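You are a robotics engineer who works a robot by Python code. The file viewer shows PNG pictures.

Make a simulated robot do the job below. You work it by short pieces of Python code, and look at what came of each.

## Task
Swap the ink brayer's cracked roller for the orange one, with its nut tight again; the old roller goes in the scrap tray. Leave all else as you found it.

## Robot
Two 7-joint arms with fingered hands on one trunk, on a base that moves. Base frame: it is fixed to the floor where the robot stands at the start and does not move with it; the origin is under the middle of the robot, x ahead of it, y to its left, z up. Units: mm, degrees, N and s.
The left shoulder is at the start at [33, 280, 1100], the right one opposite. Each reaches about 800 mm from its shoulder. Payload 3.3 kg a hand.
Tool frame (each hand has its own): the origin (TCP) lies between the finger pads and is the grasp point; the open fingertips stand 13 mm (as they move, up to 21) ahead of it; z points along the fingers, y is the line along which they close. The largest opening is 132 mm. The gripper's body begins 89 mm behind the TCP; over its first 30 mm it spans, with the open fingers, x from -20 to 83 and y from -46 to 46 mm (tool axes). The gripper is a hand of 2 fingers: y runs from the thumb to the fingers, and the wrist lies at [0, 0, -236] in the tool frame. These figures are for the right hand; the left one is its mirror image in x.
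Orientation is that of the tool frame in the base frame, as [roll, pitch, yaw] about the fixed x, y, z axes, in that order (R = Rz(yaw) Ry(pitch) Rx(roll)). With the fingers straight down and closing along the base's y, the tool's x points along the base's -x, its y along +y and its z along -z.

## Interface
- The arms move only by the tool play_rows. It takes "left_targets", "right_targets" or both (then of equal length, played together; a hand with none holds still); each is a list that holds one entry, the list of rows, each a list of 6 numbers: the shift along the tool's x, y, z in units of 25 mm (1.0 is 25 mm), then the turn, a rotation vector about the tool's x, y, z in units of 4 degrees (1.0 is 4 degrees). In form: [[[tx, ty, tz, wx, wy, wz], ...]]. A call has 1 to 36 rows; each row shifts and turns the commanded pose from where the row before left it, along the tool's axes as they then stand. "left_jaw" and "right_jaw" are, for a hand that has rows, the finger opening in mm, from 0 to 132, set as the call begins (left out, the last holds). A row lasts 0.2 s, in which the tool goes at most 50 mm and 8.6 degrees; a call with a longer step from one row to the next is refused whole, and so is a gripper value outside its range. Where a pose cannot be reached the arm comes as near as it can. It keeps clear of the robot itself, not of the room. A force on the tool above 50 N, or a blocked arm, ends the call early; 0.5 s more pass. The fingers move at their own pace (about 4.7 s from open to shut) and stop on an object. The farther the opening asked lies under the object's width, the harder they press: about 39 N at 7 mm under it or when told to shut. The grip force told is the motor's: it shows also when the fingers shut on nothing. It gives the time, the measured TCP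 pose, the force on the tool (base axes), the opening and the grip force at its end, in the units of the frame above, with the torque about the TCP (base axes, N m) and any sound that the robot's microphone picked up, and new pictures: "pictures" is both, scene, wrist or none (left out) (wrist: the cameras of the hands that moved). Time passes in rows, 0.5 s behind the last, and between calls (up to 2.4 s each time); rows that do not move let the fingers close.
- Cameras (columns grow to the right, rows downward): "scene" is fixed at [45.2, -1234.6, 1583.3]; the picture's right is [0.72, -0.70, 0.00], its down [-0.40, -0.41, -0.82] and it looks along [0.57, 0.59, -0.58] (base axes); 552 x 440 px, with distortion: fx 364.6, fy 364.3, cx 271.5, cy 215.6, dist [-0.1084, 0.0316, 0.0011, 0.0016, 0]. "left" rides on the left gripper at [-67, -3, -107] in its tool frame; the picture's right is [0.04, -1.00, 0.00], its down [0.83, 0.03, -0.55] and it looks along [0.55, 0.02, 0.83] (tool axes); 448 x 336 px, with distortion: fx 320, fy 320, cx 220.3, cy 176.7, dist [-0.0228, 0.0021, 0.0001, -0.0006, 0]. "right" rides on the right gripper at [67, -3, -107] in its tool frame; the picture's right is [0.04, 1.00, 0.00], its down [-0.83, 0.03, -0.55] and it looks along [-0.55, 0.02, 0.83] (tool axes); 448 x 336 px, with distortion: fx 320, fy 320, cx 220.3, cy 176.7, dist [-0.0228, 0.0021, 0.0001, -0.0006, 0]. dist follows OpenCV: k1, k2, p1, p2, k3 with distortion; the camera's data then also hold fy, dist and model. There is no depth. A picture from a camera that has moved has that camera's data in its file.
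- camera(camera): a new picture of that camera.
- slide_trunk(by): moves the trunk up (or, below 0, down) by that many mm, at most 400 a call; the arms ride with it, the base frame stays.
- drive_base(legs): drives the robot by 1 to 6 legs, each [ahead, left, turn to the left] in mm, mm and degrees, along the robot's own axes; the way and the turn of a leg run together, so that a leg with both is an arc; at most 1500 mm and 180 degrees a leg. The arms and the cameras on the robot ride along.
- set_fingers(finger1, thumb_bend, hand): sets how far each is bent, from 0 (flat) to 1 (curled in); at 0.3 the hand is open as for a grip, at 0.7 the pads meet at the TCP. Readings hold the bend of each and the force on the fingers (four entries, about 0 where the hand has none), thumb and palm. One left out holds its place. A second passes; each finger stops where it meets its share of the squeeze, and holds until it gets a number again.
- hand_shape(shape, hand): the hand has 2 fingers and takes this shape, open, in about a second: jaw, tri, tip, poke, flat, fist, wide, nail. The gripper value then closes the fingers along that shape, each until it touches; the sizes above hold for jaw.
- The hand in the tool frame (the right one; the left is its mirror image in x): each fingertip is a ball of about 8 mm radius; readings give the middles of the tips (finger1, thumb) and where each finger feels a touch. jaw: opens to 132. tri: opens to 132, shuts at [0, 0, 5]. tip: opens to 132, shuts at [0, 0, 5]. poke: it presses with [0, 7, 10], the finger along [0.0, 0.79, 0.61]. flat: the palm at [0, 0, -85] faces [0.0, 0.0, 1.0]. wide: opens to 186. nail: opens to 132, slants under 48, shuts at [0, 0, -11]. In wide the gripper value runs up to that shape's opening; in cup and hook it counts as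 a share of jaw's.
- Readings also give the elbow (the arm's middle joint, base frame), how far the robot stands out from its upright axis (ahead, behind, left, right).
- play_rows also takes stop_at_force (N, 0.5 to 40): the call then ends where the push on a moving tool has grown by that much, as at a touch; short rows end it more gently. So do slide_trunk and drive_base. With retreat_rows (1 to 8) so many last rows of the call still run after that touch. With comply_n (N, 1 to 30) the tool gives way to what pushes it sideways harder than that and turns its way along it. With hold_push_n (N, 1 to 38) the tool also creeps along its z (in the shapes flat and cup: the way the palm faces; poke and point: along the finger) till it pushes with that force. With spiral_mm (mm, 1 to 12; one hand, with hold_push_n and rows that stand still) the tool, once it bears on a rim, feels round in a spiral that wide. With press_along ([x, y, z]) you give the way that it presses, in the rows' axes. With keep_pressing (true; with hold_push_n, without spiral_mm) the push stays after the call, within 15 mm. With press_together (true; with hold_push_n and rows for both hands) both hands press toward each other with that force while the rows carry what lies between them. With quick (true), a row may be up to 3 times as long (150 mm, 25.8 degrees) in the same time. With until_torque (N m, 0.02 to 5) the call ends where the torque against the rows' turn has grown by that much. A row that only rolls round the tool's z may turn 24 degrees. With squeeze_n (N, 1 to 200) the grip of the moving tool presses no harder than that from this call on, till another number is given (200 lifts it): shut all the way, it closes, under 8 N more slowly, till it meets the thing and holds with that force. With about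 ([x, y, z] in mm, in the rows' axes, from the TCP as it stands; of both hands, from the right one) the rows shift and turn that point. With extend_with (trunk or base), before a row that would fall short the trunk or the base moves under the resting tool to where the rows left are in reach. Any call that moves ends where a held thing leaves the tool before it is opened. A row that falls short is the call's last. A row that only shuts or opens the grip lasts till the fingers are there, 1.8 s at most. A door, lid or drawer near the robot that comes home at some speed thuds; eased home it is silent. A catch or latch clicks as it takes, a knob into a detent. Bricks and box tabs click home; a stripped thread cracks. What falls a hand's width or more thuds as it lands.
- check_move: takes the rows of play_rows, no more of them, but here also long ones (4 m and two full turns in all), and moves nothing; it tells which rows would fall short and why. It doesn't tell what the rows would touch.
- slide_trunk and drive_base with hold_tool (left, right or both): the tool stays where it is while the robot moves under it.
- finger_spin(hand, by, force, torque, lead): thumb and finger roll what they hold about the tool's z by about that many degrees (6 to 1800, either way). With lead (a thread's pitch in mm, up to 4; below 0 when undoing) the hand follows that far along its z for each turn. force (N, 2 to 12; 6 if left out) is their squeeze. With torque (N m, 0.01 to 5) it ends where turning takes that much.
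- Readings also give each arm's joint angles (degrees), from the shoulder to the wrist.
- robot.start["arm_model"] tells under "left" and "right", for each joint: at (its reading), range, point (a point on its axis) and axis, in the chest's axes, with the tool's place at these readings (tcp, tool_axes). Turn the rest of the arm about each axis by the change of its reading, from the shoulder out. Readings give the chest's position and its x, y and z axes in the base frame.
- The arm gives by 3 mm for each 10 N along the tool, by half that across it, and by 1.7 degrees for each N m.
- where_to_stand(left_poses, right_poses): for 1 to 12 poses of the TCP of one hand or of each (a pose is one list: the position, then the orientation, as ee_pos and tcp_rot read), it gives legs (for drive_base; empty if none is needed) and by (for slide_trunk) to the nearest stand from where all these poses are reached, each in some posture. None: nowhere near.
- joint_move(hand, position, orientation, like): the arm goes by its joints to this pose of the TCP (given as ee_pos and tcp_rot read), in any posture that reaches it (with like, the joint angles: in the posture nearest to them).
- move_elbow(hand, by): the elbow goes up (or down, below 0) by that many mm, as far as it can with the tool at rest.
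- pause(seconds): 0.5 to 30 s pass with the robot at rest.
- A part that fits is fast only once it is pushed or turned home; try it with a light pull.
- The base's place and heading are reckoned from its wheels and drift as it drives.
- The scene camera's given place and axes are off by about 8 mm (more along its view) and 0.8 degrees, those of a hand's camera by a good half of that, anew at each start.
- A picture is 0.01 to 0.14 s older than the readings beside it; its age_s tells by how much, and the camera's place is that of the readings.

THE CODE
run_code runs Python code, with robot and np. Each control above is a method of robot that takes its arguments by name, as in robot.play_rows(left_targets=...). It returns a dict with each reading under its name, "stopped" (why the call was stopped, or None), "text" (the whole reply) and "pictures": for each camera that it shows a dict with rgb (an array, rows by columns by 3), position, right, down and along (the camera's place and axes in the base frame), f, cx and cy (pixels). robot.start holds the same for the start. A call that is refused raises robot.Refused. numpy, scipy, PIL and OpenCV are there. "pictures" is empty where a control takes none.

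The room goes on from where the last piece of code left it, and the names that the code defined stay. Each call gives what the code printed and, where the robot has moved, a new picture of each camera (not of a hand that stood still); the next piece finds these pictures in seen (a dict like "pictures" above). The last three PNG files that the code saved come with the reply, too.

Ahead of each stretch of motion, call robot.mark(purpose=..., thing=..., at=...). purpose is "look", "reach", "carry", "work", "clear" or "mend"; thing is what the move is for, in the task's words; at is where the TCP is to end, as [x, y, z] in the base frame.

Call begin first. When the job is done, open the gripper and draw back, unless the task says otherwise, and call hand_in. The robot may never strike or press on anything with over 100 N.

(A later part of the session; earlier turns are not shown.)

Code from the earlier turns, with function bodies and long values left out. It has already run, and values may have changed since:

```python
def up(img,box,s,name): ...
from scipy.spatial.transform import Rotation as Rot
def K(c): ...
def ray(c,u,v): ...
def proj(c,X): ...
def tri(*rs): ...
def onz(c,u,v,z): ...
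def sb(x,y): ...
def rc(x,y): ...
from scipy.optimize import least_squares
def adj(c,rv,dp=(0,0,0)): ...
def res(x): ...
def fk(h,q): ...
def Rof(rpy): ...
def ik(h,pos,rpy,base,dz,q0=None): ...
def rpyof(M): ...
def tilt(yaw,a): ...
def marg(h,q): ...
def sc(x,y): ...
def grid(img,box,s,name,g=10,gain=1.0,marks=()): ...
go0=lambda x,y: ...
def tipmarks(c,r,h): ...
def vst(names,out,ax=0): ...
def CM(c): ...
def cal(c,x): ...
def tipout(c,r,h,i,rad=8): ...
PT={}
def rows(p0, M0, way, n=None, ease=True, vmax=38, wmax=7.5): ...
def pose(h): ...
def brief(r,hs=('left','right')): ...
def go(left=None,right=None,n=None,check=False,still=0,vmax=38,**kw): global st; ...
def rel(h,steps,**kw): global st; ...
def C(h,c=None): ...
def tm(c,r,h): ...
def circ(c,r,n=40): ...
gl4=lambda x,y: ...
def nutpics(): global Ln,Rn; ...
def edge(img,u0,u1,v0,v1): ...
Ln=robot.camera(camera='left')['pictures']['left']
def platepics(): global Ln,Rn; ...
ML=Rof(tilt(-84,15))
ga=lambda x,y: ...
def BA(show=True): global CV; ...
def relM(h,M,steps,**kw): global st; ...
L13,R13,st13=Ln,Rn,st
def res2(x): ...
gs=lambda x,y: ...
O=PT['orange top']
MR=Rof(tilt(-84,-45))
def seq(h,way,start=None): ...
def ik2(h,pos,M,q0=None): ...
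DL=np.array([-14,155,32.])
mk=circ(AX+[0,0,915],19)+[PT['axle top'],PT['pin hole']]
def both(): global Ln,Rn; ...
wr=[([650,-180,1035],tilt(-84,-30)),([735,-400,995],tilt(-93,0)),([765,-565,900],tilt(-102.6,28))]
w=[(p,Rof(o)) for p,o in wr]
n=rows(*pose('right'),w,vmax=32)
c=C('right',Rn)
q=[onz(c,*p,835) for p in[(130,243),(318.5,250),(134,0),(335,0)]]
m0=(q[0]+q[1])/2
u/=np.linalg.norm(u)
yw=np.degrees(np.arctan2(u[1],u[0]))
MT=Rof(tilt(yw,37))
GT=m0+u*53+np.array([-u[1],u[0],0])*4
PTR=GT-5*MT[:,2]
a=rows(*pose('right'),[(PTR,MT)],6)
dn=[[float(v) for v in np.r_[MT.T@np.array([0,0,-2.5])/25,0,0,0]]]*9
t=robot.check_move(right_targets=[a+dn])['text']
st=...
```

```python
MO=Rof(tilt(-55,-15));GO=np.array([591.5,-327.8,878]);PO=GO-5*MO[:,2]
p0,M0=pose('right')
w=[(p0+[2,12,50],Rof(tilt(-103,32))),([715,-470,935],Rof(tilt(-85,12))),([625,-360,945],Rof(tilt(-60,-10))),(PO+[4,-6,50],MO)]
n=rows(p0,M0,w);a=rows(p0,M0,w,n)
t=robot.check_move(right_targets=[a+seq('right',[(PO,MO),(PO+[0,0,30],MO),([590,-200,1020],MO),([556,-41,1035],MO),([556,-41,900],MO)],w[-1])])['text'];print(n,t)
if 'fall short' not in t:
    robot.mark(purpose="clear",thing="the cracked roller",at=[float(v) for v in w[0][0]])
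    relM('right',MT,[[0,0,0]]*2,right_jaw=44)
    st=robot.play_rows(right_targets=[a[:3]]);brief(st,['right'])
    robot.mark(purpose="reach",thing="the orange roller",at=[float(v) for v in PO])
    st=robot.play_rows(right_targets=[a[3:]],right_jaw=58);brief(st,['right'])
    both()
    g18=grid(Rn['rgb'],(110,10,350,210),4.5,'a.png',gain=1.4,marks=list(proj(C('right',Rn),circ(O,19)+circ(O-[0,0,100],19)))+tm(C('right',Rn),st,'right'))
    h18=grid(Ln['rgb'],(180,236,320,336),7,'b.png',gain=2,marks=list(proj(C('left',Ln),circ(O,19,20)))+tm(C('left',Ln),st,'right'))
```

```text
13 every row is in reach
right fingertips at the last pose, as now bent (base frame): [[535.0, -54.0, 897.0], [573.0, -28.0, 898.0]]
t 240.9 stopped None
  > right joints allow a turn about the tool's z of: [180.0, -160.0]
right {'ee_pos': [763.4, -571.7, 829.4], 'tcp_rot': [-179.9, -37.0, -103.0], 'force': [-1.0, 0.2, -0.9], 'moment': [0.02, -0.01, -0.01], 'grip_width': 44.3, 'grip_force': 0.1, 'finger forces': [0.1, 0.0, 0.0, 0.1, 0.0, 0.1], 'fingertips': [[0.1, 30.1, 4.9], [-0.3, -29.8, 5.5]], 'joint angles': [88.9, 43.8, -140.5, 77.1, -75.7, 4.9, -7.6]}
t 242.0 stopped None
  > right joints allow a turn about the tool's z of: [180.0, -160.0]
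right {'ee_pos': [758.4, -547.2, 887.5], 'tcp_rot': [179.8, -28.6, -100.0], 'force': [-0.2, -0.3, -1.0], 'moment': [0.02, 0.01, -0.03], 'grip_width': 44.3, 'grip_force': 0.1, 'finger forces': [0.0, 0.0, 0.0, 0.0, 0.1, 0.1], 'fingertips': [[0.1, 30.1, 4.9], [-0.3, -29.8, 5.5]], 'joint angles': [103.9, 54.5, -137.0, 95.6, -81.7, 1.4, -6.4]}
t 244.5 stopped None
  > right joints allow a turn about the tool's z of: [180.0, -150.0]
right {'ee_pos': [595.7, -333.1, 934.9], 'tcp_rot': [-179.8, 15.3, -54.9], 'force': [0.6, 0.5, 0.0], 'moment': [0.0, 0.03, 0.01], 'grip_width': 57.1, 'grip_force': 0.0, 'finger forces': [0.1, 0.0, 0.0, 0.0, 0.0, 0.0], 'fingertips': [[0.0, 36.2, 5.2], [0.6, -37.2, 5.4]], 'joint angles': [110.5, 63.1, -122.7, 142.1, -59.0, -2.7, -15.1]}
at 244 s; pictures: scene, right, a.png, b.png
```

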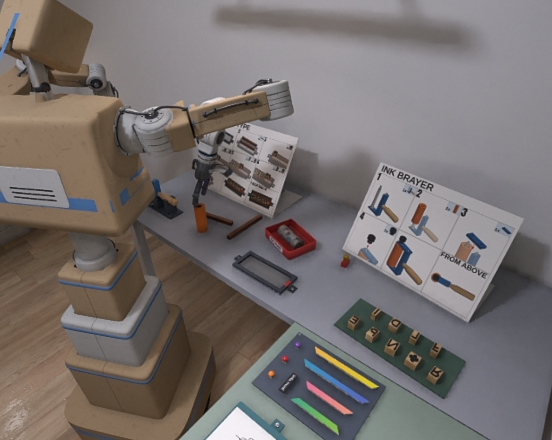

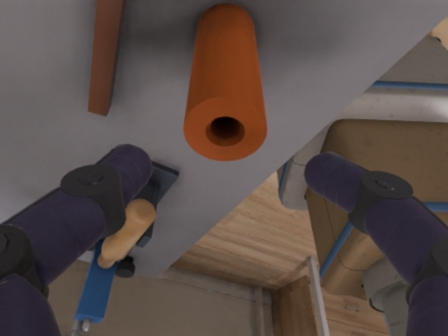

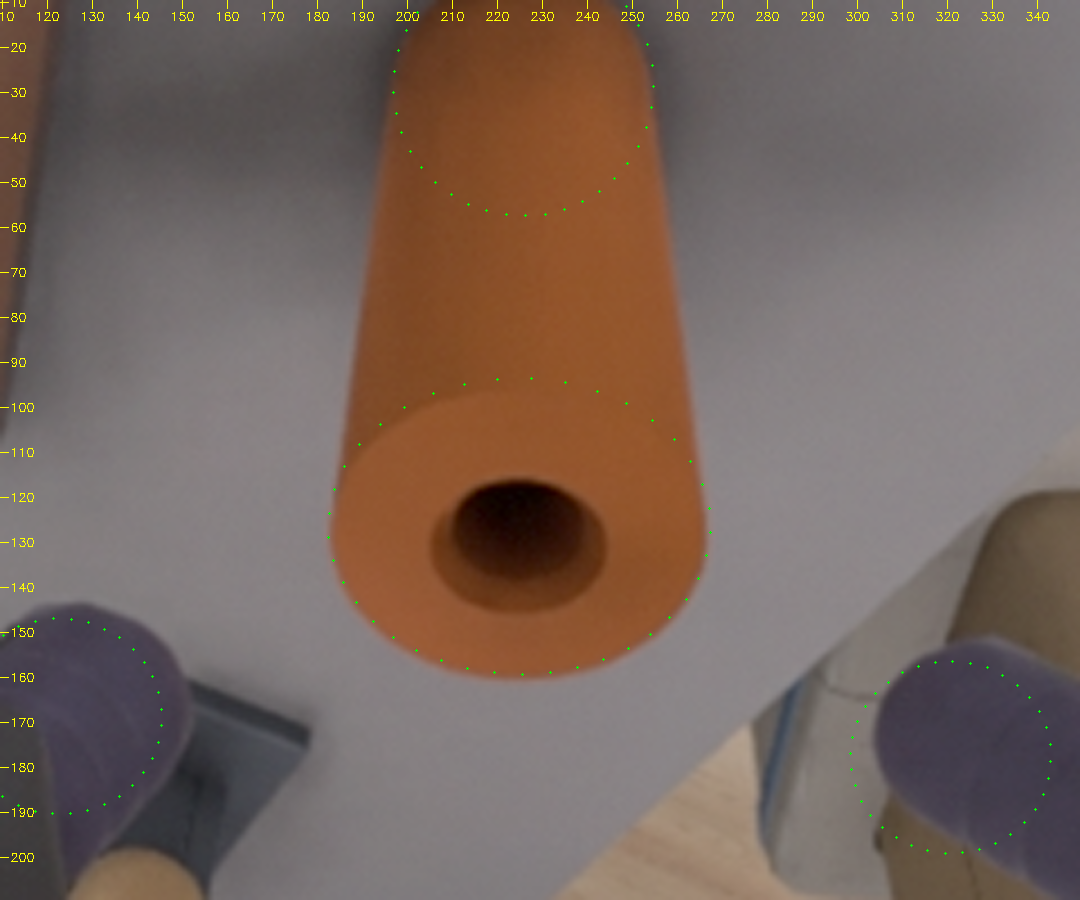

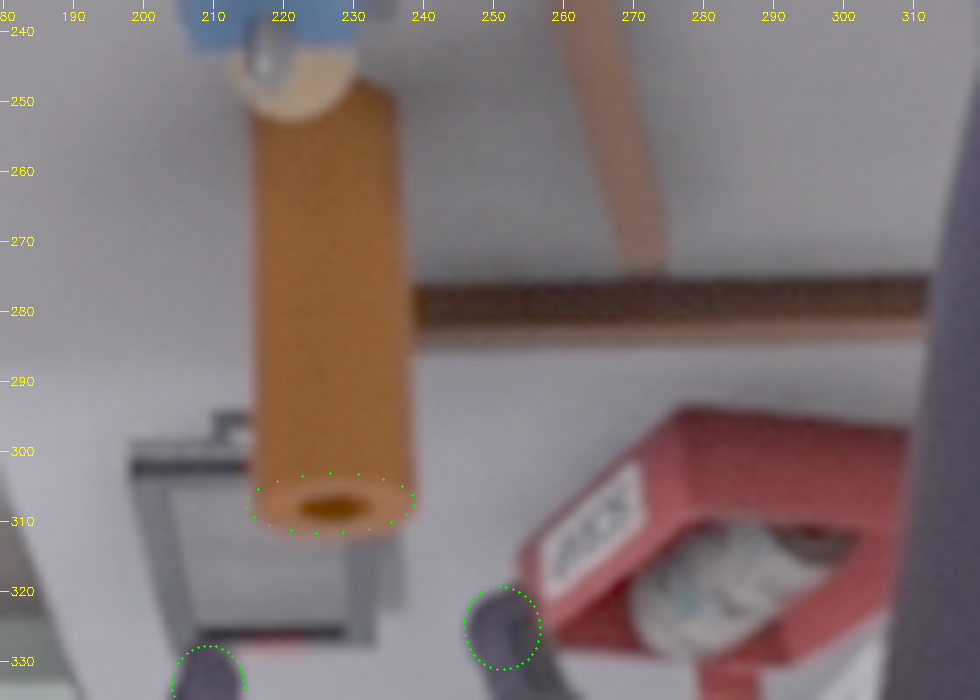

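```python
L18,R18=Ln,Rn
c=C('right',Rn);ot=tri(ray(c,224.6,130.7),ray(C('left',Ln),227.3,308));print(ot,onz(c,224.6,130.7,898))
def atdepth(c,u,v,dep):
    o,d=ray(c,u,v);return o+d*dep/(d@c['along'])
dep=120*73.4/np.linalg.norm(atdepth(c,130,165.5,120)-atdepth(c,326,173.5,120));mid=atdepth(c,230,169.5,dep);print(dep,mid)
ot=onz(c,224.6,130.7,898.2);d=np.r_[ot[:2],878]-mid;print(d)
p0=pose('right')[0]
robot.mark(purpose="reach",thing="the orange roller",at=[float(v) for v in p0+d])
st=robot.play_rows(right_targets=[rows(p0,MO,[(p0+d*[1,1,.45],MO),(p0+d,MO)],6)],right_jaw=52);brief(st,['right'])
both()
g19=grid(Rn['rgb'],(120,20,340,260),4.5,'a.png',gain=1.4,marks=list(proj(C('right',Rn),circ(ot,19)+circ(ot-[0,0,100],19))))
h19=grid(Ln['rgb'],(180,236,280,336),9,'b.png',gain=2,marks=list(proj(C('left',Ln),circ(ot,19,20)))+tm(C('left',Ln),st,'right'))
```

```text
(array([ 592.04, -327.87,  899.15]), [0.3, 0.3]) [ 591.08 -327.08  898.  ]
119.47181677714705 [ 593.54 -333.84  928.09]
[ -2.35   6.62 -50.09]
t 246.0 stopped None
  > right joints allow a turn about the tool's z of: [190.0, -150.0]
right {'ee_pos': [592.9, -331.5, 884.7], 'tcp_rot': [-179.9, 15.3, -55.0], 'force': [-0.7, 0.0, 0.5], 'moment': [0.02, 0.01, -0.01], 'grip_width': 51.6, 'grip_force': 0.1, 'finger forces': [0.1, 0.0, 0.1, 0.0, 0.0, 0.0], 'fingertips': [[-0.3, 33.9, 5.1], [0.2, -35.1, 5.6]], 'joint angles': [97.1, 60.5, -122.2, 136.0, -53.8, -11.7, -21.5]}
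at 246 s; pictures: scene, right, a.png, b.png
```

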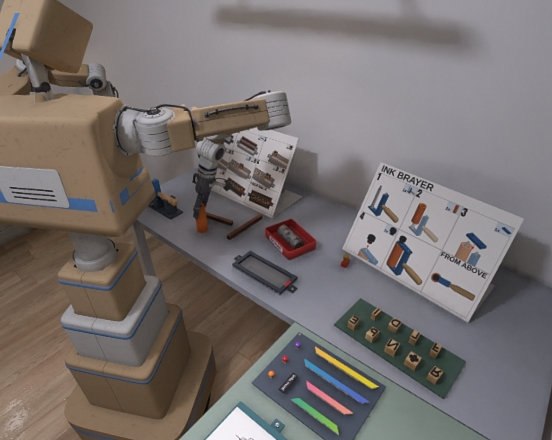

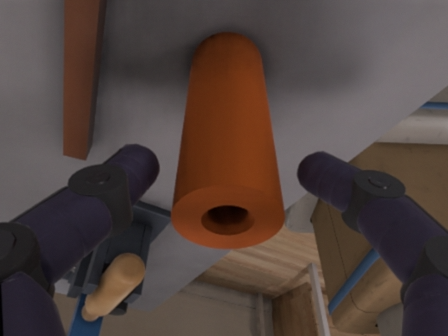

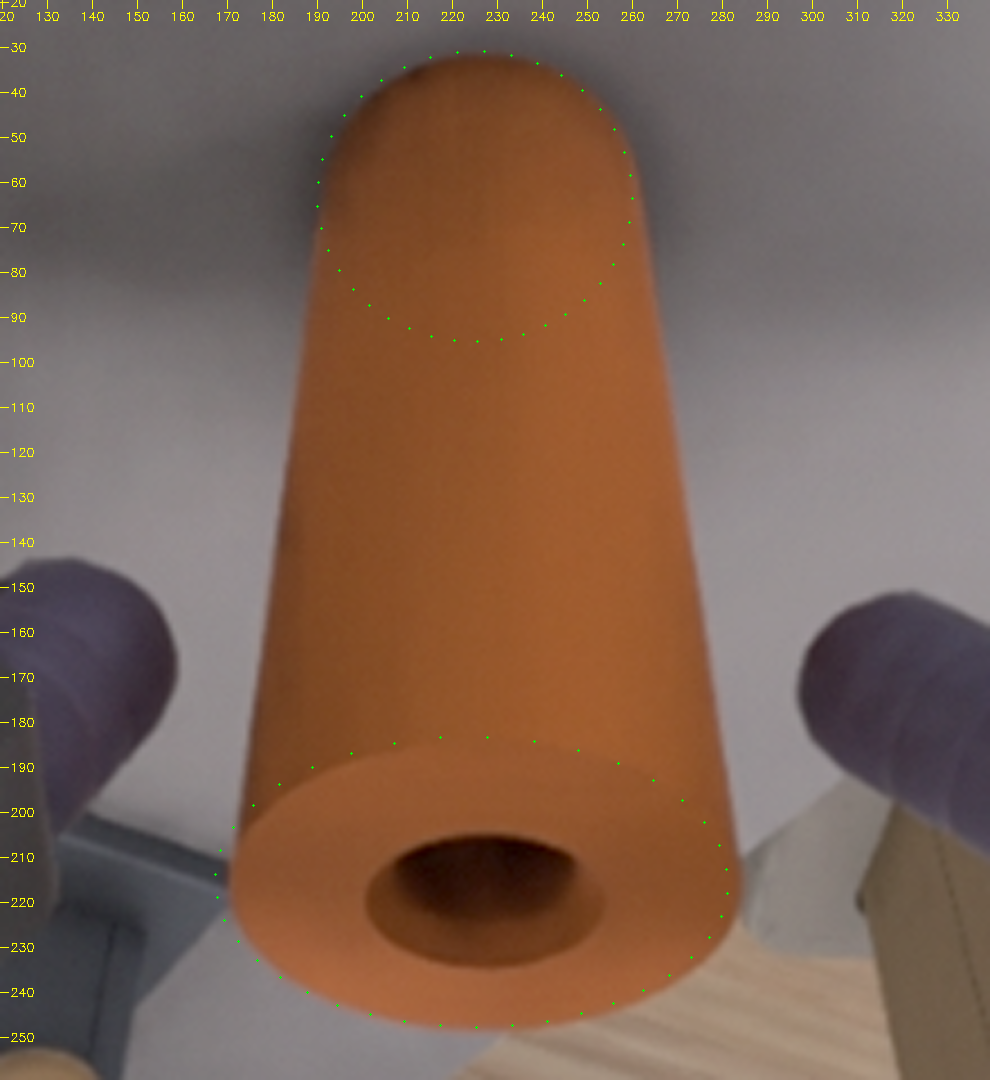

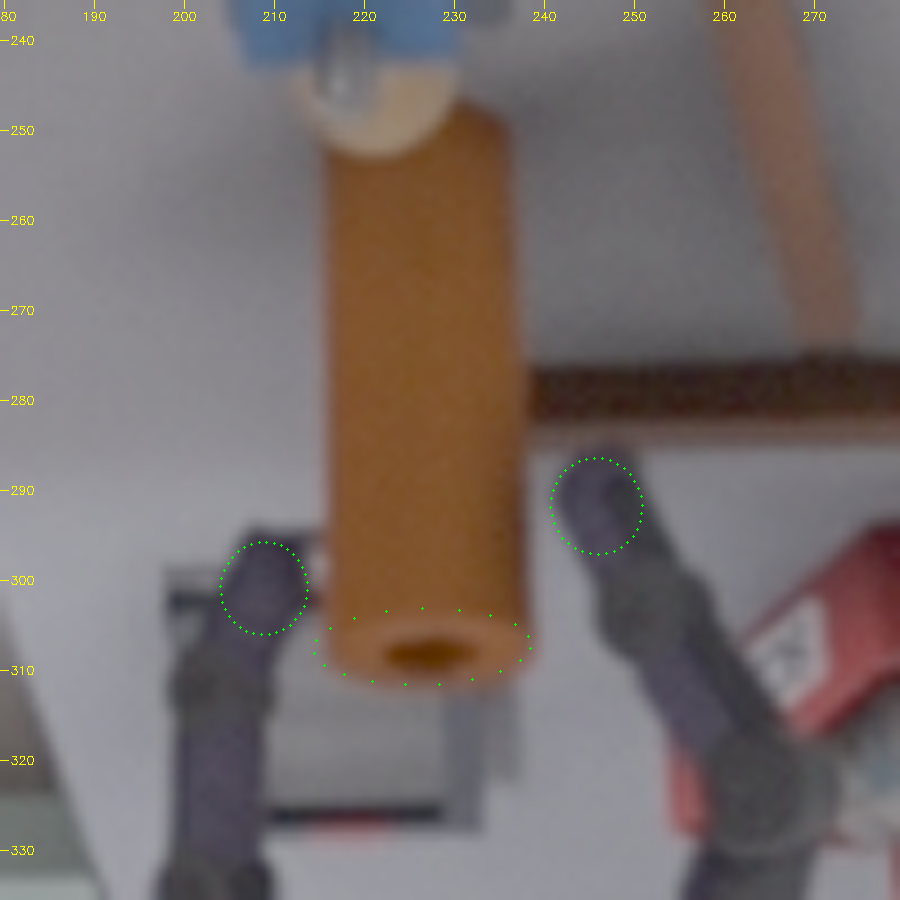

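```python
L19,R19,st19=Ln,Rn,st
p0=pose('right')[0];D=np.array([555.9,-39.3,950])-np.array([591.3,-327.3,798.2])
w=[(p0+[0,0,18],MO),(p0+[25,35,70],MO),(p0+[30,115,138],MO),(p0+[-5,215,160],MO),(p0+D,MO)]
n=rows(p0,MO,w,vmax=30);a=rows(p0,MO,w,n,vmax=30)
t=robot.check_move(right_targets=[a])['text'];print(n,t)
if 'fall short' not in t:
    robot.mark(purpose="reach",thing="the orange roller",at=[float(v) for v in p0])
    relM('right',MO,[[0,0,0]]*2,right_jaw=0,squeeze_n=35)
    R20=robot.camera(camera='right')['pictures']['right']
    if 29<st['right_grip_width']<40:
        robot.mark(purpose="carry",thing="the orange roller",at=[float(v) for v in p0+D])
        st=robot.play_rows(right_targets=[a]);brief(st,['right'])
    both()
    B=np.array([555.9,-39.3,950])
    g21=grid(Rn['rgb'],(120,0,340,260),4.2,'a.png',gain=1.4,marks=list(proj(C('right',Rn),circ(B,19)+circ(B+[0,0,100],19))))
    h21=grid(Ln['rgb'],(160,196,280,336),7,'b.png',gain=2,marks=list(proj(C('left',Ln),circ(B,19,30)+circ(B+[0,0,60],19,30)+[[555.9,-39.3,933]])))
```

```text
15 every row is in reach
right fingertips at the last pose, as now bent (base frame): [[529.0, -60.0, 1031.0], [585.0, -20.0, 1032.0]]
t 247.7 stopped None
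  > right joints allow a turn about the tool's z of: [190.0, -150.0]
right {'ee_pos': [592.8, -331.4, 884.7], 'tcp_rot': [-179.9, 15.3, -55.0], 'force': [0.7, 0.3, 0.8], 'moment': [0.01, -0.02, 0.01], 'grip_width': 33.0, 'grip_force': 15.3, 'finger forces': [22.5, 0.0, 0.1, 0.0, 21.4, 0.0], 'fingertips': [[0.1, 23.9, 5.6], [0.3, -23.5, 3.7]], 'joint angles': [97.1, 60.5, -122.3, 136.0, -53.7, -11.8, -21.5]}
t 251.7 stopped None
  > right joints allow a turn about the tool's z of: [180.0, -200.0]
right {'ee_pos': [557.0, -42.5, 1037.5], 'tcp_rot': [-179.8, 15.2, -55.0], 'force': [0.1, 0.2, -0.6], 'moment': [-0.02, 0.0, 0.0], 'grip_width': 32.0, 'grip_force': 35.0, 'finger forces': [31.7, 0.1, 0.1, 0.0, 30.5, 0.0], 'fingertips': [[0.1, 23.3, 6.0], [-0.1, -21.9, 4.3]], 'joint angles': [113.3, 5.6, -103.8, 92.3, -61.3, 21.5, 3.1]}
at 252 s; pictures: scene, right, a.png, b.png
```

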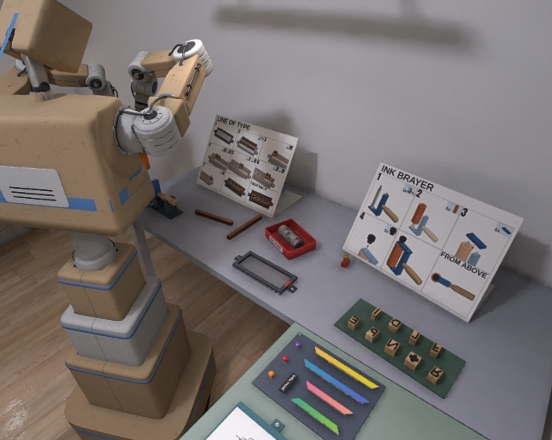

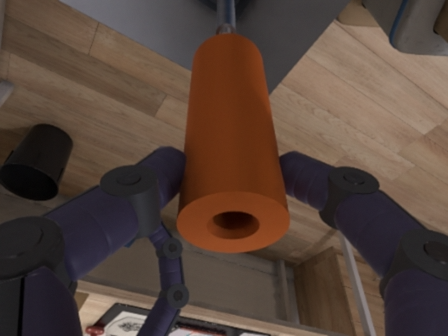

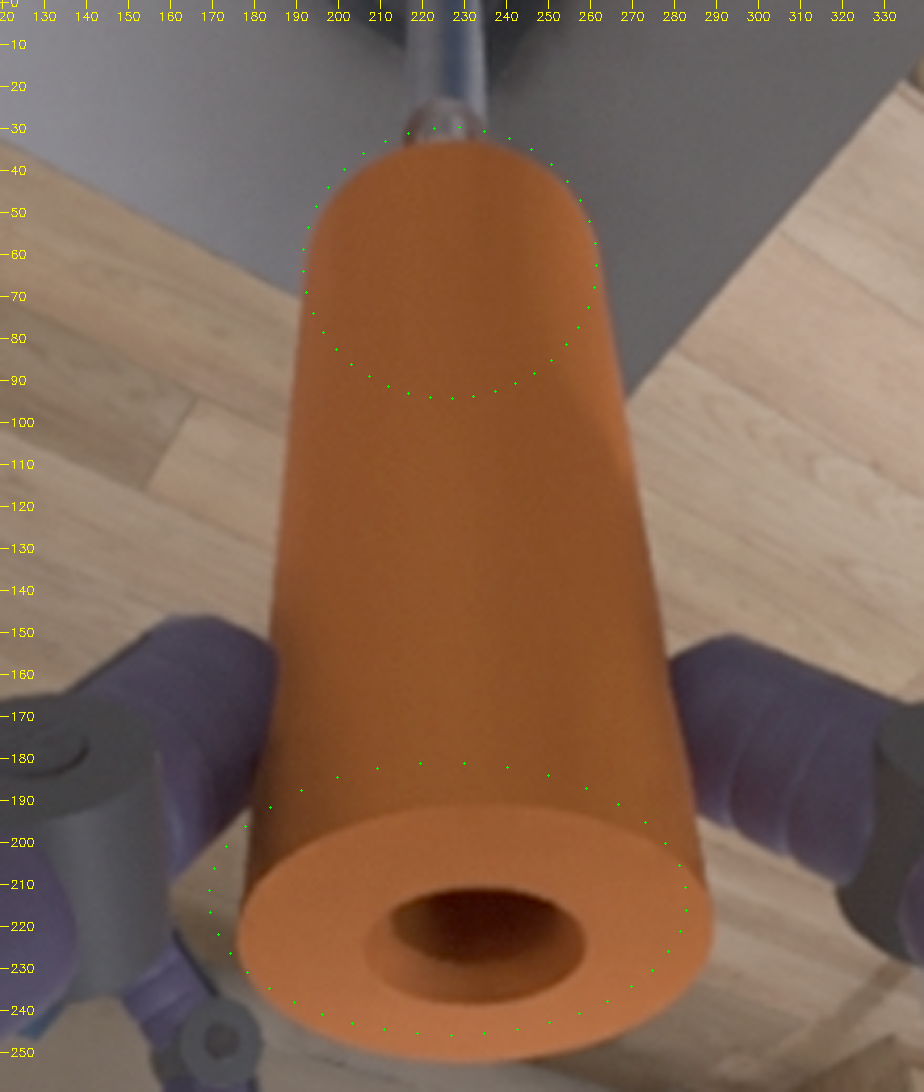

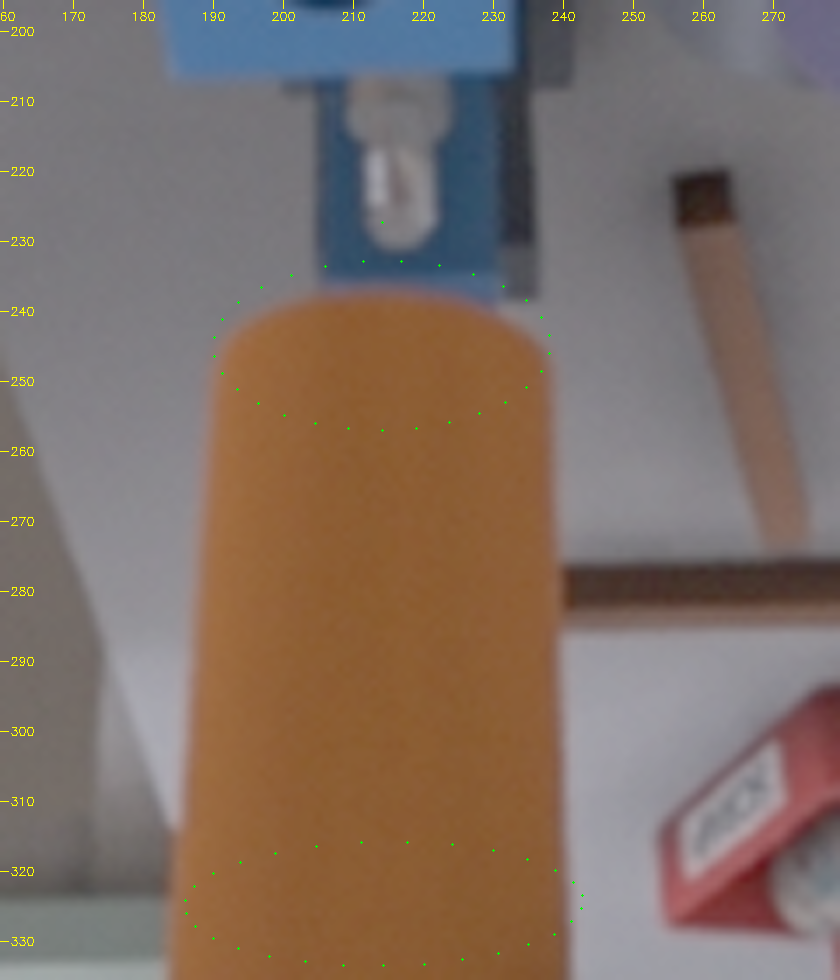

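```python
L21,R21,st21=Ln,Rn,st
cR0,cL0=C('right',Rn),C('left',Ln)
def ring(c0,ax,r,n=181):
    a=np.cross(ax,[0,1,0]);a/=np.linalg.norm(a);b=np.cross(ax,a);w=np.linspace(0,2*np.pi,n);return c0+r*(np.outer(np.cos(w),a)+np.outer(np.sin(w),b))
def sil(c,b,ax,r,row):
    v=c['position']-b;v=v-(v@ax)*ax;D=np.linalg.norm(v);e=v/D;s=np.cross(ax,e);out=[]
    for sg in(1,-1):
        o=b+r*(e*r/D+sg*s*np.sqrt(1-(r/D)**2));pp_=proj(c,[o+ax*t for t in np.linspace(-30,110,15)]);k=np.argsort(pp_[:,1]);out.append(np.interp(row,pp_[k,1],pp_[k,0]))
    return sorted(out)
def fr(x):
    b=x[:3];ax=np.array([x[3]/100,x[4]/100,1]);ax/=np.linalg.norm(ax);A_=np.array([555.9,-39.3,0])
    cR=adj(cR0,[0,0,0],x[5:8]);cL=adj(cL0,[0,0,0],x[8:11])
    T=proj(cR,ring(b+100*ax,ax,19));Bq=proj(cR,ring(b,ax,19));BL=proj(cL,ring(b,ax,19));sh=proj(cR,ring(A_+[0,0,916.7],np.array([0,0,1.]),6))
    r=[T[:,0].min()-176.5,T[:,0].max()-289.3,T[:,1].min()-191,T[:,1].max()-252.3,Bq[:,1].min()-32.5,BL[:,1].min()-236.5]
    r+=list(np.array(sil(cR,b,ax,19,70))-[191.3,263.5])+list(np.array(sil(cL,b,ax,19,252))-[189.8,238.3])+list(np.array(sil(cL,b,ax,19,330))-[183.5,241.3])
    r+=[(sh[:,0].min()+sh[:,0].max())/2-225.2,sh[:,1].min()-22.5]+list(proj(cL,A_+[0,0,933])[0]-[216.5,228])
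    return np.r_[np.array(r)/.5,x[5:]/1.0,(b[2]-951)/1.5]
s=least_squares(fr,np.r_[B,np.ones(8)*.01]);print(s.x,s.fun,np.sqrt(np.diag(np.linalg.inv(s.jac.T@s.jac))))
```

```text
[553.84 -38.09 953.12  -2.6   -0.02  -1.69   1.07   1.24  -2.09   0.39
  -0.45] [-0.8   0.53  0.07 -0.37  0.05 -0.22 -0.29  0.25 -0.44  0.78 -0.5  -0.6
  0.74  1.13  0.18  0.07 -1.69  1.07  1.24 -2.09  0.39 -0.45  1.42] [0.3  0.35 0.44 0.27 0.3  0.27 0.3  0.5  0.28 0.8  0.58]
at 252 s; pictures: none, as the robot has not moved
```

```python
p0=pose('right')[0];MO2=Rot.from_rotvec([0,0.026,0]).as_matrix()@MO
a=rows(p0,MO,[(p0+[4.3,-1.2,-13],MO2)],3)
dn=lambda M,z:[float(v) for v in np.r_[M.T@np.array([0,0,-z])/25,0,0,0]]
a+=[dn(MO2,4)]*9+[dn(MO2,5)]*16+[dn(MO2,2)]*7
robot.mark(purpose="work",thing="the orange roller, onto the axle",at=[561,-43.7,900])
st=robot.play_rows(right_targets=[a],stop_at_force=4);brief(st,['right'])
both()
g22=grid(Rn['rgb'],(100,0,360,290),3.6,'a.png',gain=1.4)
h22=grid(Ln['rgb'],(160,170,280,280),8,'b.png',gain=2)
```

```text
t 259.1 stopped stopped in row 34 (right hand): the force on the tool changed by as much as was asked; the commanded pose now lies on the row's line, as far along as the tool got
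  > right joints allow a turn about the tool's z of: [190.0, -190.0]
  > stopped in row 34 (right hand): the force on the tool changed by as much as was asked; the commanded pose now lies on the row's line, as far along as the tool got
right {'ee_pos': [562.3, -42.0, 899.9], 'tcp_rot': [178.9, 15.9, -55.4], 'force': [-0.1, 0.7, -0.9], 'moment': [0.01, 0.01, -0.02], 'grip_width': 32.2, 'grip_force': 35.3, 'finger forces': [32.4, 0.0, 0.0, 0.0, 30.6, 0.0], 'fingertips': [[0.0, 23.3, 3.6], [-0.1, -21.9, 4.3]], 'joint angles': [97.2, 3.7, -114.2, 86.5, -50.6, 10.1, -3.7]}
at 259 s; pictures: scene, right, a.png, b.png
```

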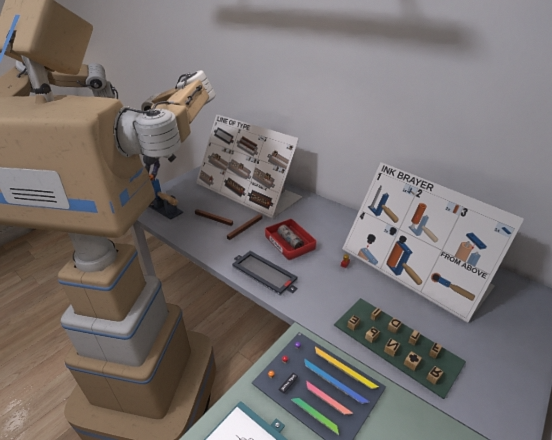

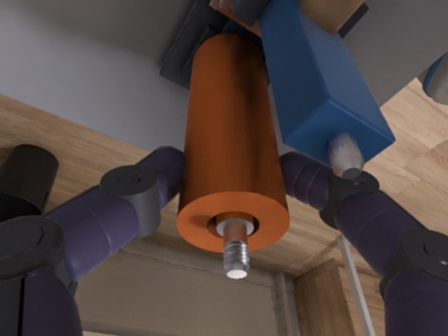

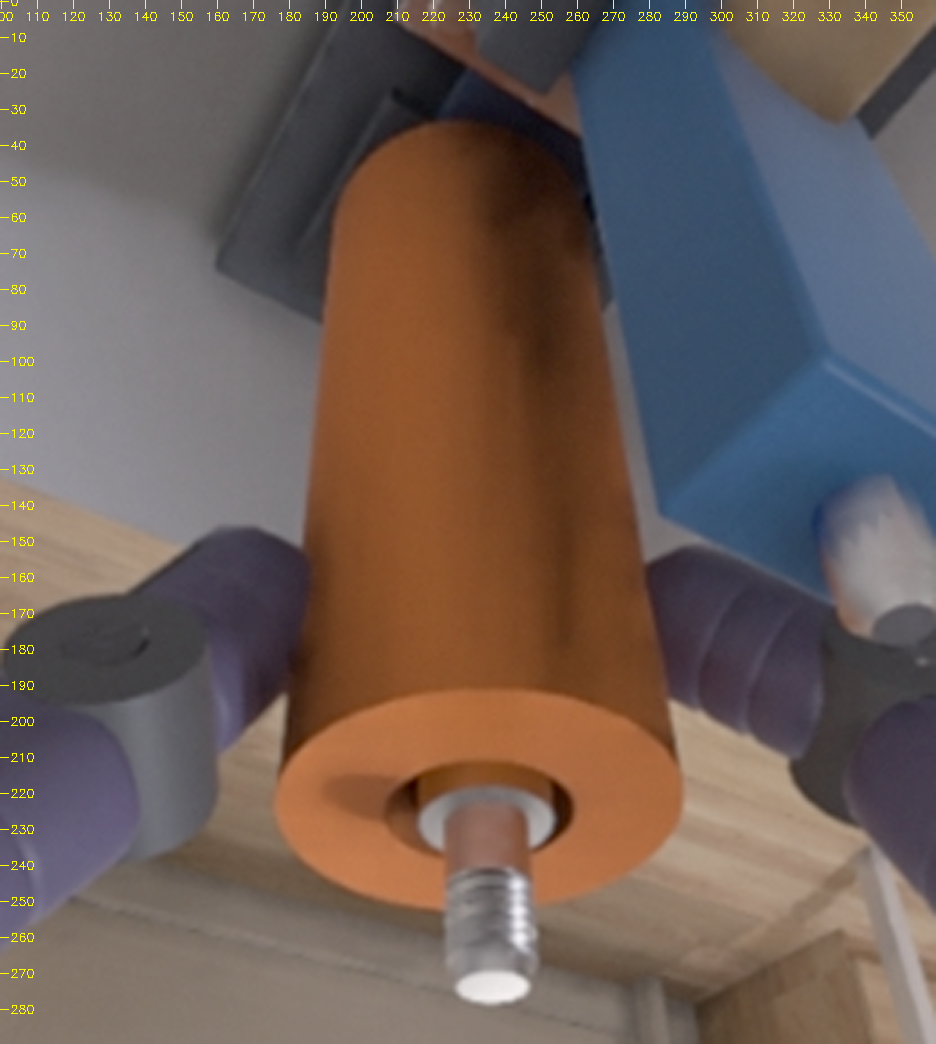

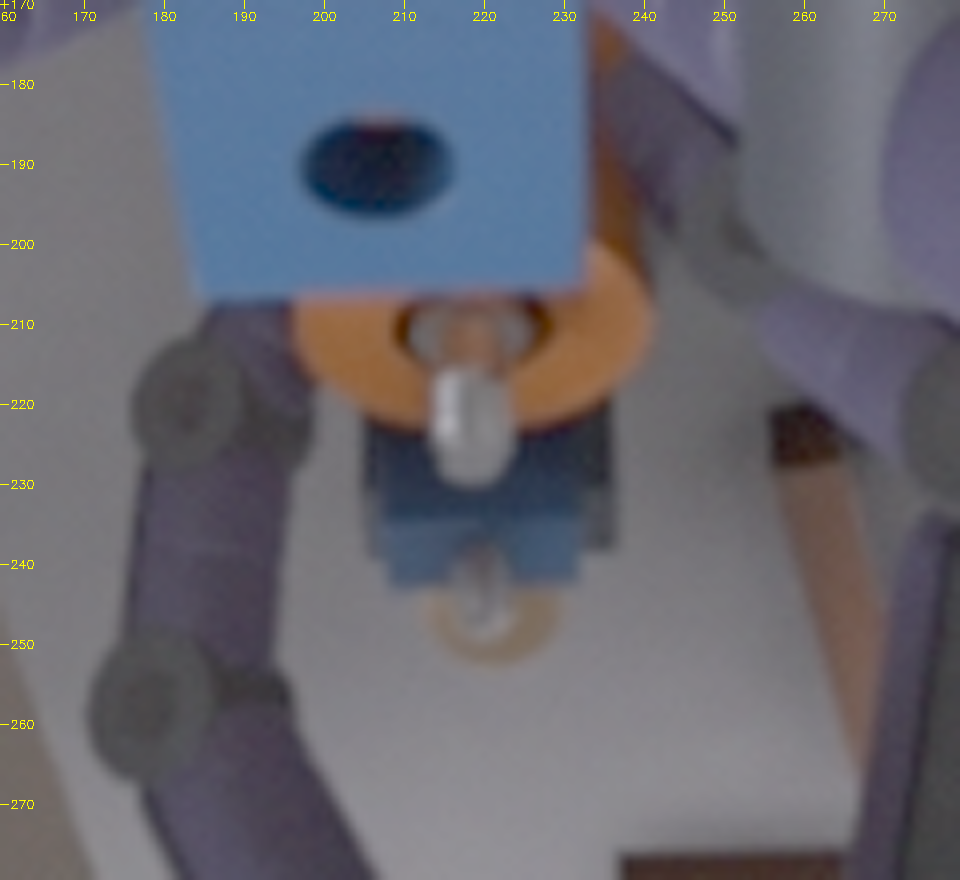

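```python
p0=pose('right')[0]
w=[(p0+[6,-8,52],MO2),([650,-150,1010],Rof(tilt(-50,-30)))]
ar=rows(p0,MO2,w,9)+[[0.]*6]*2
pl=pose('left')[0];al=rows(pl,ML,[(pl-DL,ML)],8)
t=robot.check_move(right_targets=[ar],left_targets=[[[0.]*6]*3+al])['text'];print(t)
if 'fall short' not in t:
    robot.mark(purpose="clear",thing="the orange roller",at=[650,-150,1010])
    relM('right',MO2,[[0,0,0]]*2,right_jaw=50)
    st=robot.play_rows(right_targets=[ar[:3]]);brief(st,['right'])
    robot.mark(purpose="carry",thing="the brayer's side plate",at=[559.7,-64.3,952])
    st=robot.play_rows(right_targets=[ar[3:]],left_targets=[al],right_jaw=75);brief(st)
    both()
    mk2=[PT['axle top'],PT['pin hole']]
    g23=grid(Rn['rgb'],(165,105,295,225),8,'a.png',gain=1.6,marks=proj(C('right',Rn),mk2))
    h23=grid(Ln['rgb'],(140,0,260,220),5,'b1.png',gain=2)
    grid(L13['rgb'],(140,0,260,220),5,'b2.png',gain=2);vst(['b1.png','b2.png'],'b.png',1)
```

```text
every row is in reach
left fingertips at the last pose, as now bent (base frame): [[542.0, -68.0, 949.0], [576.0, -64.0, 949.0]]
right fingertips at the last pose, as now bent (base frame): [[630.0, -164.0, 1006.0], [665.0, -135.0, 1007.0]]
t 260.2 stopped None
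  > right joints allow a turn about the tool's z of: [190.0, -190.0]
right {'ee_pos': [561.9, -43.5, 898.9], 'tcp_rot': [178.9, 15.9, -55.4], 'force': [0.3, 0.3, 0.7], 'moment': [0.01, 0.02, 0.05], 'grip_width': 51.3, 'grip_force': 0.0, 'finger forces': [0.0, 0.0, 0.0, 0.1, 0.0, 0.0], 'fingertips': [[-0.1, 32.9, 4.4], [0.1, -33.4, 3.8]], 'joint angles': [97.2, 3.8, -114.2, 86.7, -50.6, 9.9, -3.6]}
t 261.3 stopped None
  > right joints allow a turn about the tool's z of: [180.0, -190.0]
right {'ee_pos': [569.4, -53.5, 952.8], 'tcp_rot': [179.0, 16.0, -55.4], 'force': [-1.0, 1.1, 1.2], 'moment': [0.02, 0.0, 0.0], 'grip_width': 51.3, 'grip_force': 0.1, 'finger forces': [0.0, 0.0, 0.1, 0.1, 0.1, 0.0], 'fingertips': [[-0.1, 32.9, 4.4], [0.1, -33.4, 3.8]], 'joint angles': [103.7, 7.9, -110.1, 92.5, -54.9, 13.7, -1.2]}
t 263.9 stopped None
  > left joints allow a turn about the tool's z of: [160.0, -220.0]
  > right joints allow a turn about the tool's z of: [200.0, -160.0]
left {'ee_pos': [558.3, -64.6, 953.3], 'tcp_rot': [179.9, -15.2, -83.8], 'force': [0.0, -0.2, -0.7], 'moment': [0.03, 0.0, -0.04], 'grip_width': 20.9, 'grip_force': 24.5, 'finger forces': [23.3, 0.0, 0.0, 0.0, 23.3, 0.0], 'fingertips': [[0.2, 18.4, 4.0], [-0.8, -16.2, 4.0]], 'joint angles': [102.0, -6.8, -108.8, 73.9, -60.4, 24.9, -33.7]}
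right {'ee_pos': [650.4, -153.0, 1007.3], 'tcp_rot': [-179.8, 30.2, -49.9], 'force': [0.6, 0.2, -0.1], 'moment': [-0.04, 0.05, 0.02], 'grip_width': 73.7, 'grip_force': 0.0, 'finger forces': [0.1, 0.0, 0.0, 0.0, 0.0, 0.1], 'fingertips': [[0.5, 44.3, 5.5], [0.5, -46.0, 4.5]], 'joint angles': [109.4, 40.8, -112.1, 104.9, -48.7, 24.8, -22.8]}
at 264 s; pictures: scene, right, left, a.png, b.png
```

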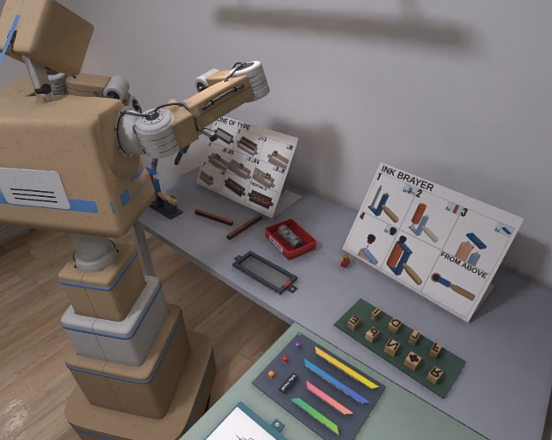

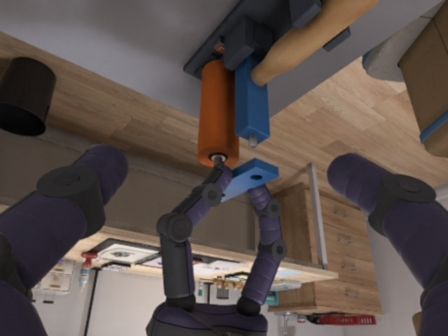

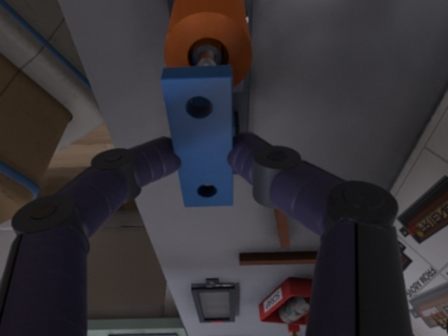

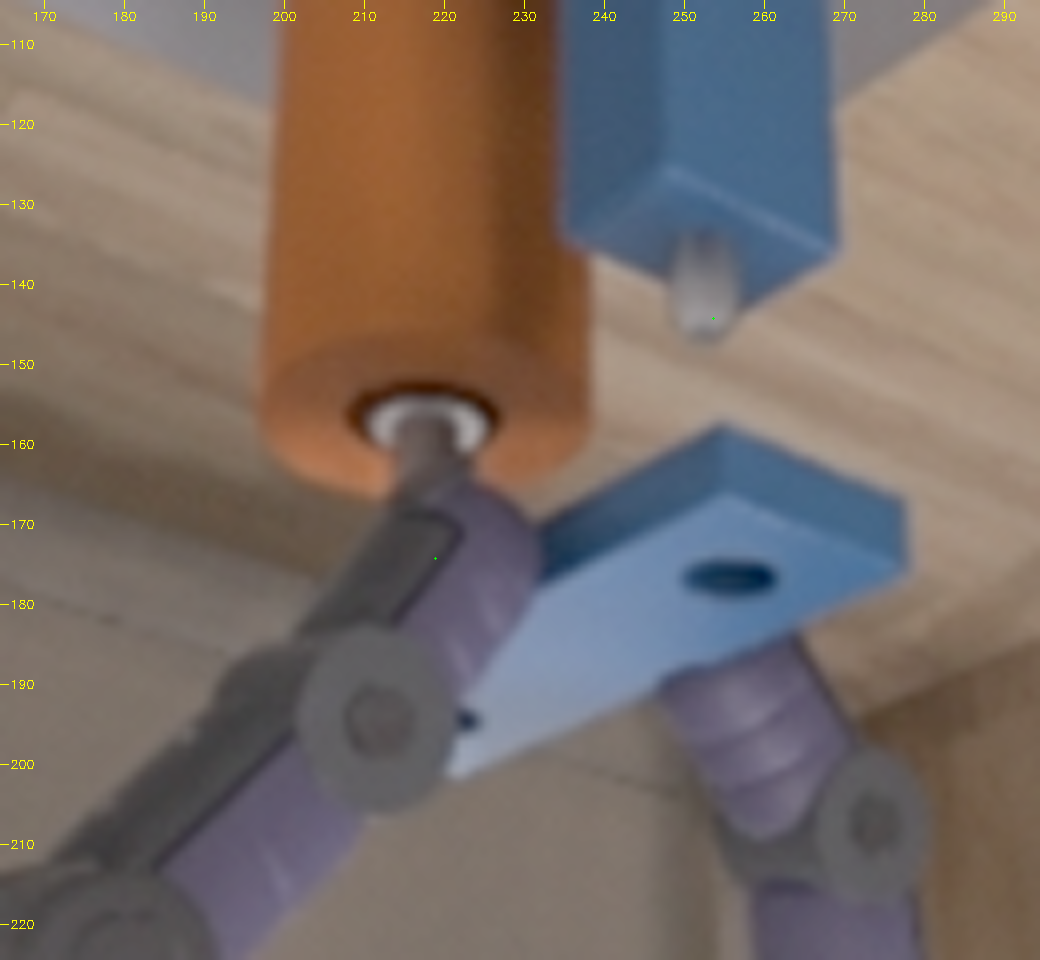

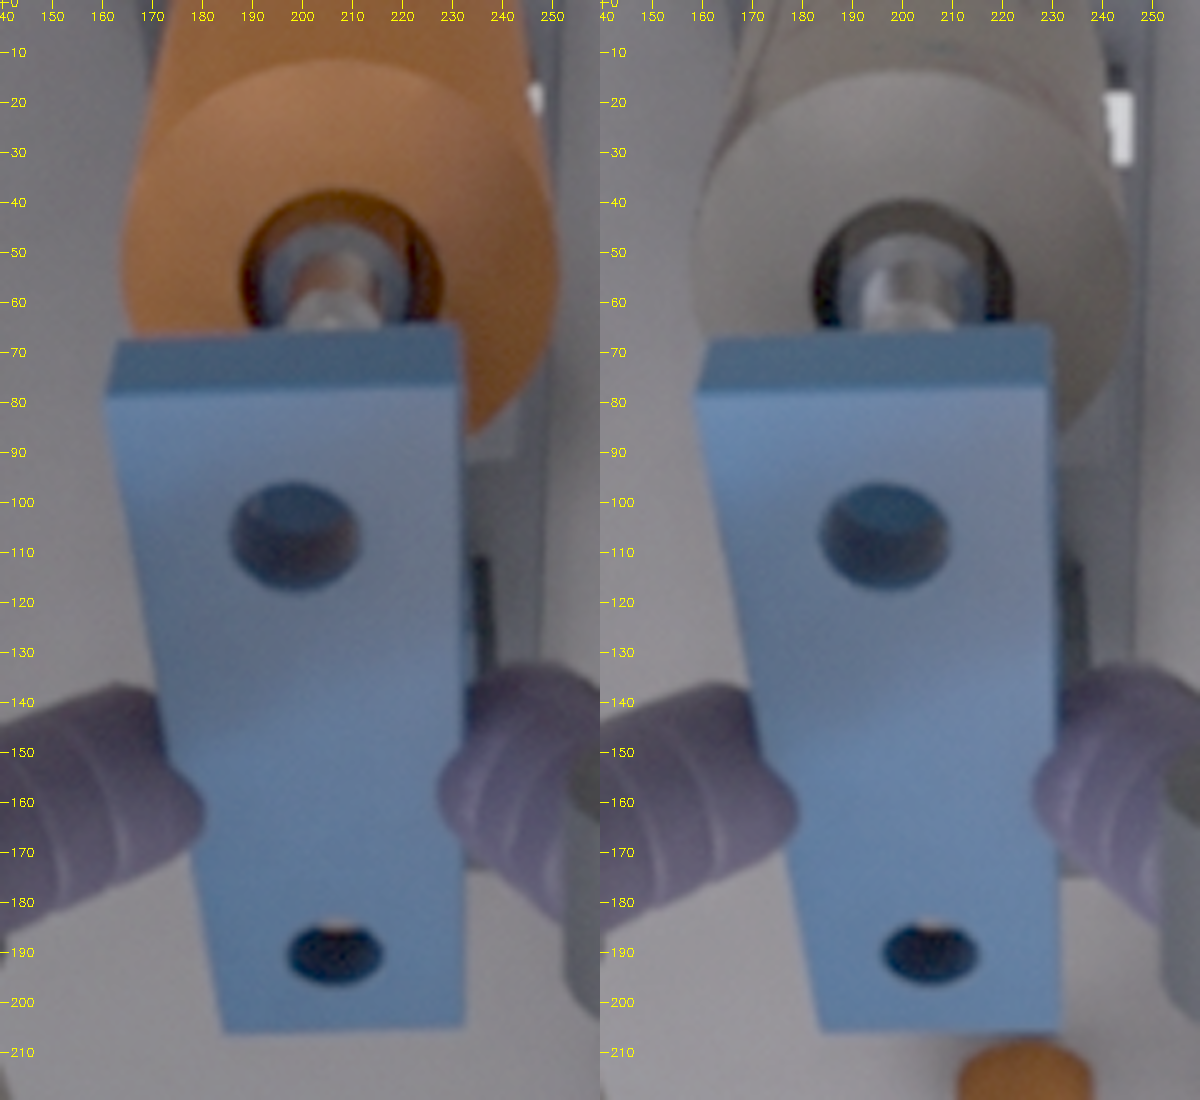

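```python
L23,R23,st23=Ln,Rn,st
cR0,cL0=C('right',Rn),C('left',Ln)
def fp(x):
    cR=adj(cR0,[0,0,0],x[9:12]);cL=adj(cL0,[0,0,0],[0,0,x[12]])
    A_=np.array([x[0],x[1],916.7]);e=np.array([np.cos(np.radians(x[2])),np.sin(np.radians(x[2])),0]);Pn=A_+46*e
    H=x[3:6];Mp=Rof([x[8],x[7],x[6]]);pt=lambda a,b,c:H+Mp@np.array([a,b,c])
    sh=proj(cL,ring(A_,np.array([0,0,1.]),6.1))
    r=[(sh[:,0].min()+sh[:,0].max())/2-206.6,sh[:,1].min()-44]
    r+=list((proj(cR,[A_,Pn])-[[218,157.7],[252.3,135.2]]).ravel())+[proj(cR,Pn+[0,0,8])[0,0]-252.5]
    r+=list((proj(cL,[H,pt(46,0,0),pt(-12,-12,0),pt(-12,12,0),pt(58,-12,0),pt(58,12,0)])-[[198.6,107.3],[206.8,190.6],[160.3,78.5],[231.8,76.7],[184,206.7],[233,205.3]]).ravel())
    r+=list((proj(cR,[H,pt(46,0,0),pt(58,12,0),pt(58,-12,0),pt(58,12,-8),pt(-12,-12,0)])-[[219.8,194.5],[255.7,176.7],[255.2,166],[278.6,175.8],[255,157],[221.3,202]]).ravel())
    return np.r_[np.array(r)/.4,x[9:]/1.3,(x[2]+84)/.5]
s=least_squares(fp,np.r_[557,-40,-84,556,-40,950,-84,np.ones(6)*.01]);x=s.x;print(x,s.fun,np.sqrt(np.diag(np.linalg.inv(s.jac.T@s.jac))))
e=lambda a:np.array([np.cos(np.radians(a)),np.sin(np.radians(a))])
print('axle-hole',x[:2]-x[3:5],'pin-hole',x[:2]+46*e(x[2])-x[3:5]-46*e(x[6]))
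```

```text
[557.95 -40.2  -84.15 555.67 -40.74 951.82 -84.3   -1.13   0.44  -0.25
  -0.36   0.04   0.57] [-0.    0.05  0.23  0.2  -0.13 -0.08 -0.13  0.7   0.85 -0.15 -0.74 -0.77
  0.4   1.03 -0.75 -0.23 -0.26 -0.93  0.37 -1.16  0.11  0.56  0.38 -1.32
  1.19  1.32  0.54 -1.25 -1.59  2.37 -0.85 -0.19 -0.28  0.03  0.44 -0.29] [0.16 0.25 0.34 0.07 0.3  0.28 0.12 0.23 0.5  0.66 0.62 0.55 0.44]
axle-hole [2.28 0.54] pin-hole [2.4  0.55]
at 264 s; pictures: none, as the robot has not moved
```

```python
robot.mark(purpose="carry",thing="the brayer's side plate",at=[561,-64,926])
relM('left',ML,[[1.2,0.3,-3.5],[1.1,0.25,-3],[0,0,-2]],stop_at_force=3)
both()
g24=grid(Rn['rgb'],(165,105,295,225),8,'a.png',gain=1.6)
h24=grid(Ln['rgb'],(140,20,260,220),5.5,'b.png',gain=2)
```

```text
t 264.9 stopped None
  > left joints allow a turn about the tool's z of: [150.0, -220.0]
left {'ee_pos': [560.9, -65.0, 945.3], 'tcp_rot': [179.9, -15.2, -83.8], 'force': [0.2, -1.5, -0.5], 'moment': [0.03, 0.01, 0.0], 'grip_width': 20.9, 'grip_force': 25.3, 'finger forces': [23.3, 0.1, 0.0, 0.1, 23.3, 0.0], 'fingertips': [[0.2, 18.4, 4.0], [-0.8, -16.2, 4.0]], 'joint angles': [100.9, -7.4, -109.7, 72.5, -59.7, 24.7, -34.4]}
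at 265 s; pictures: scene, left, a.png, b.png
```

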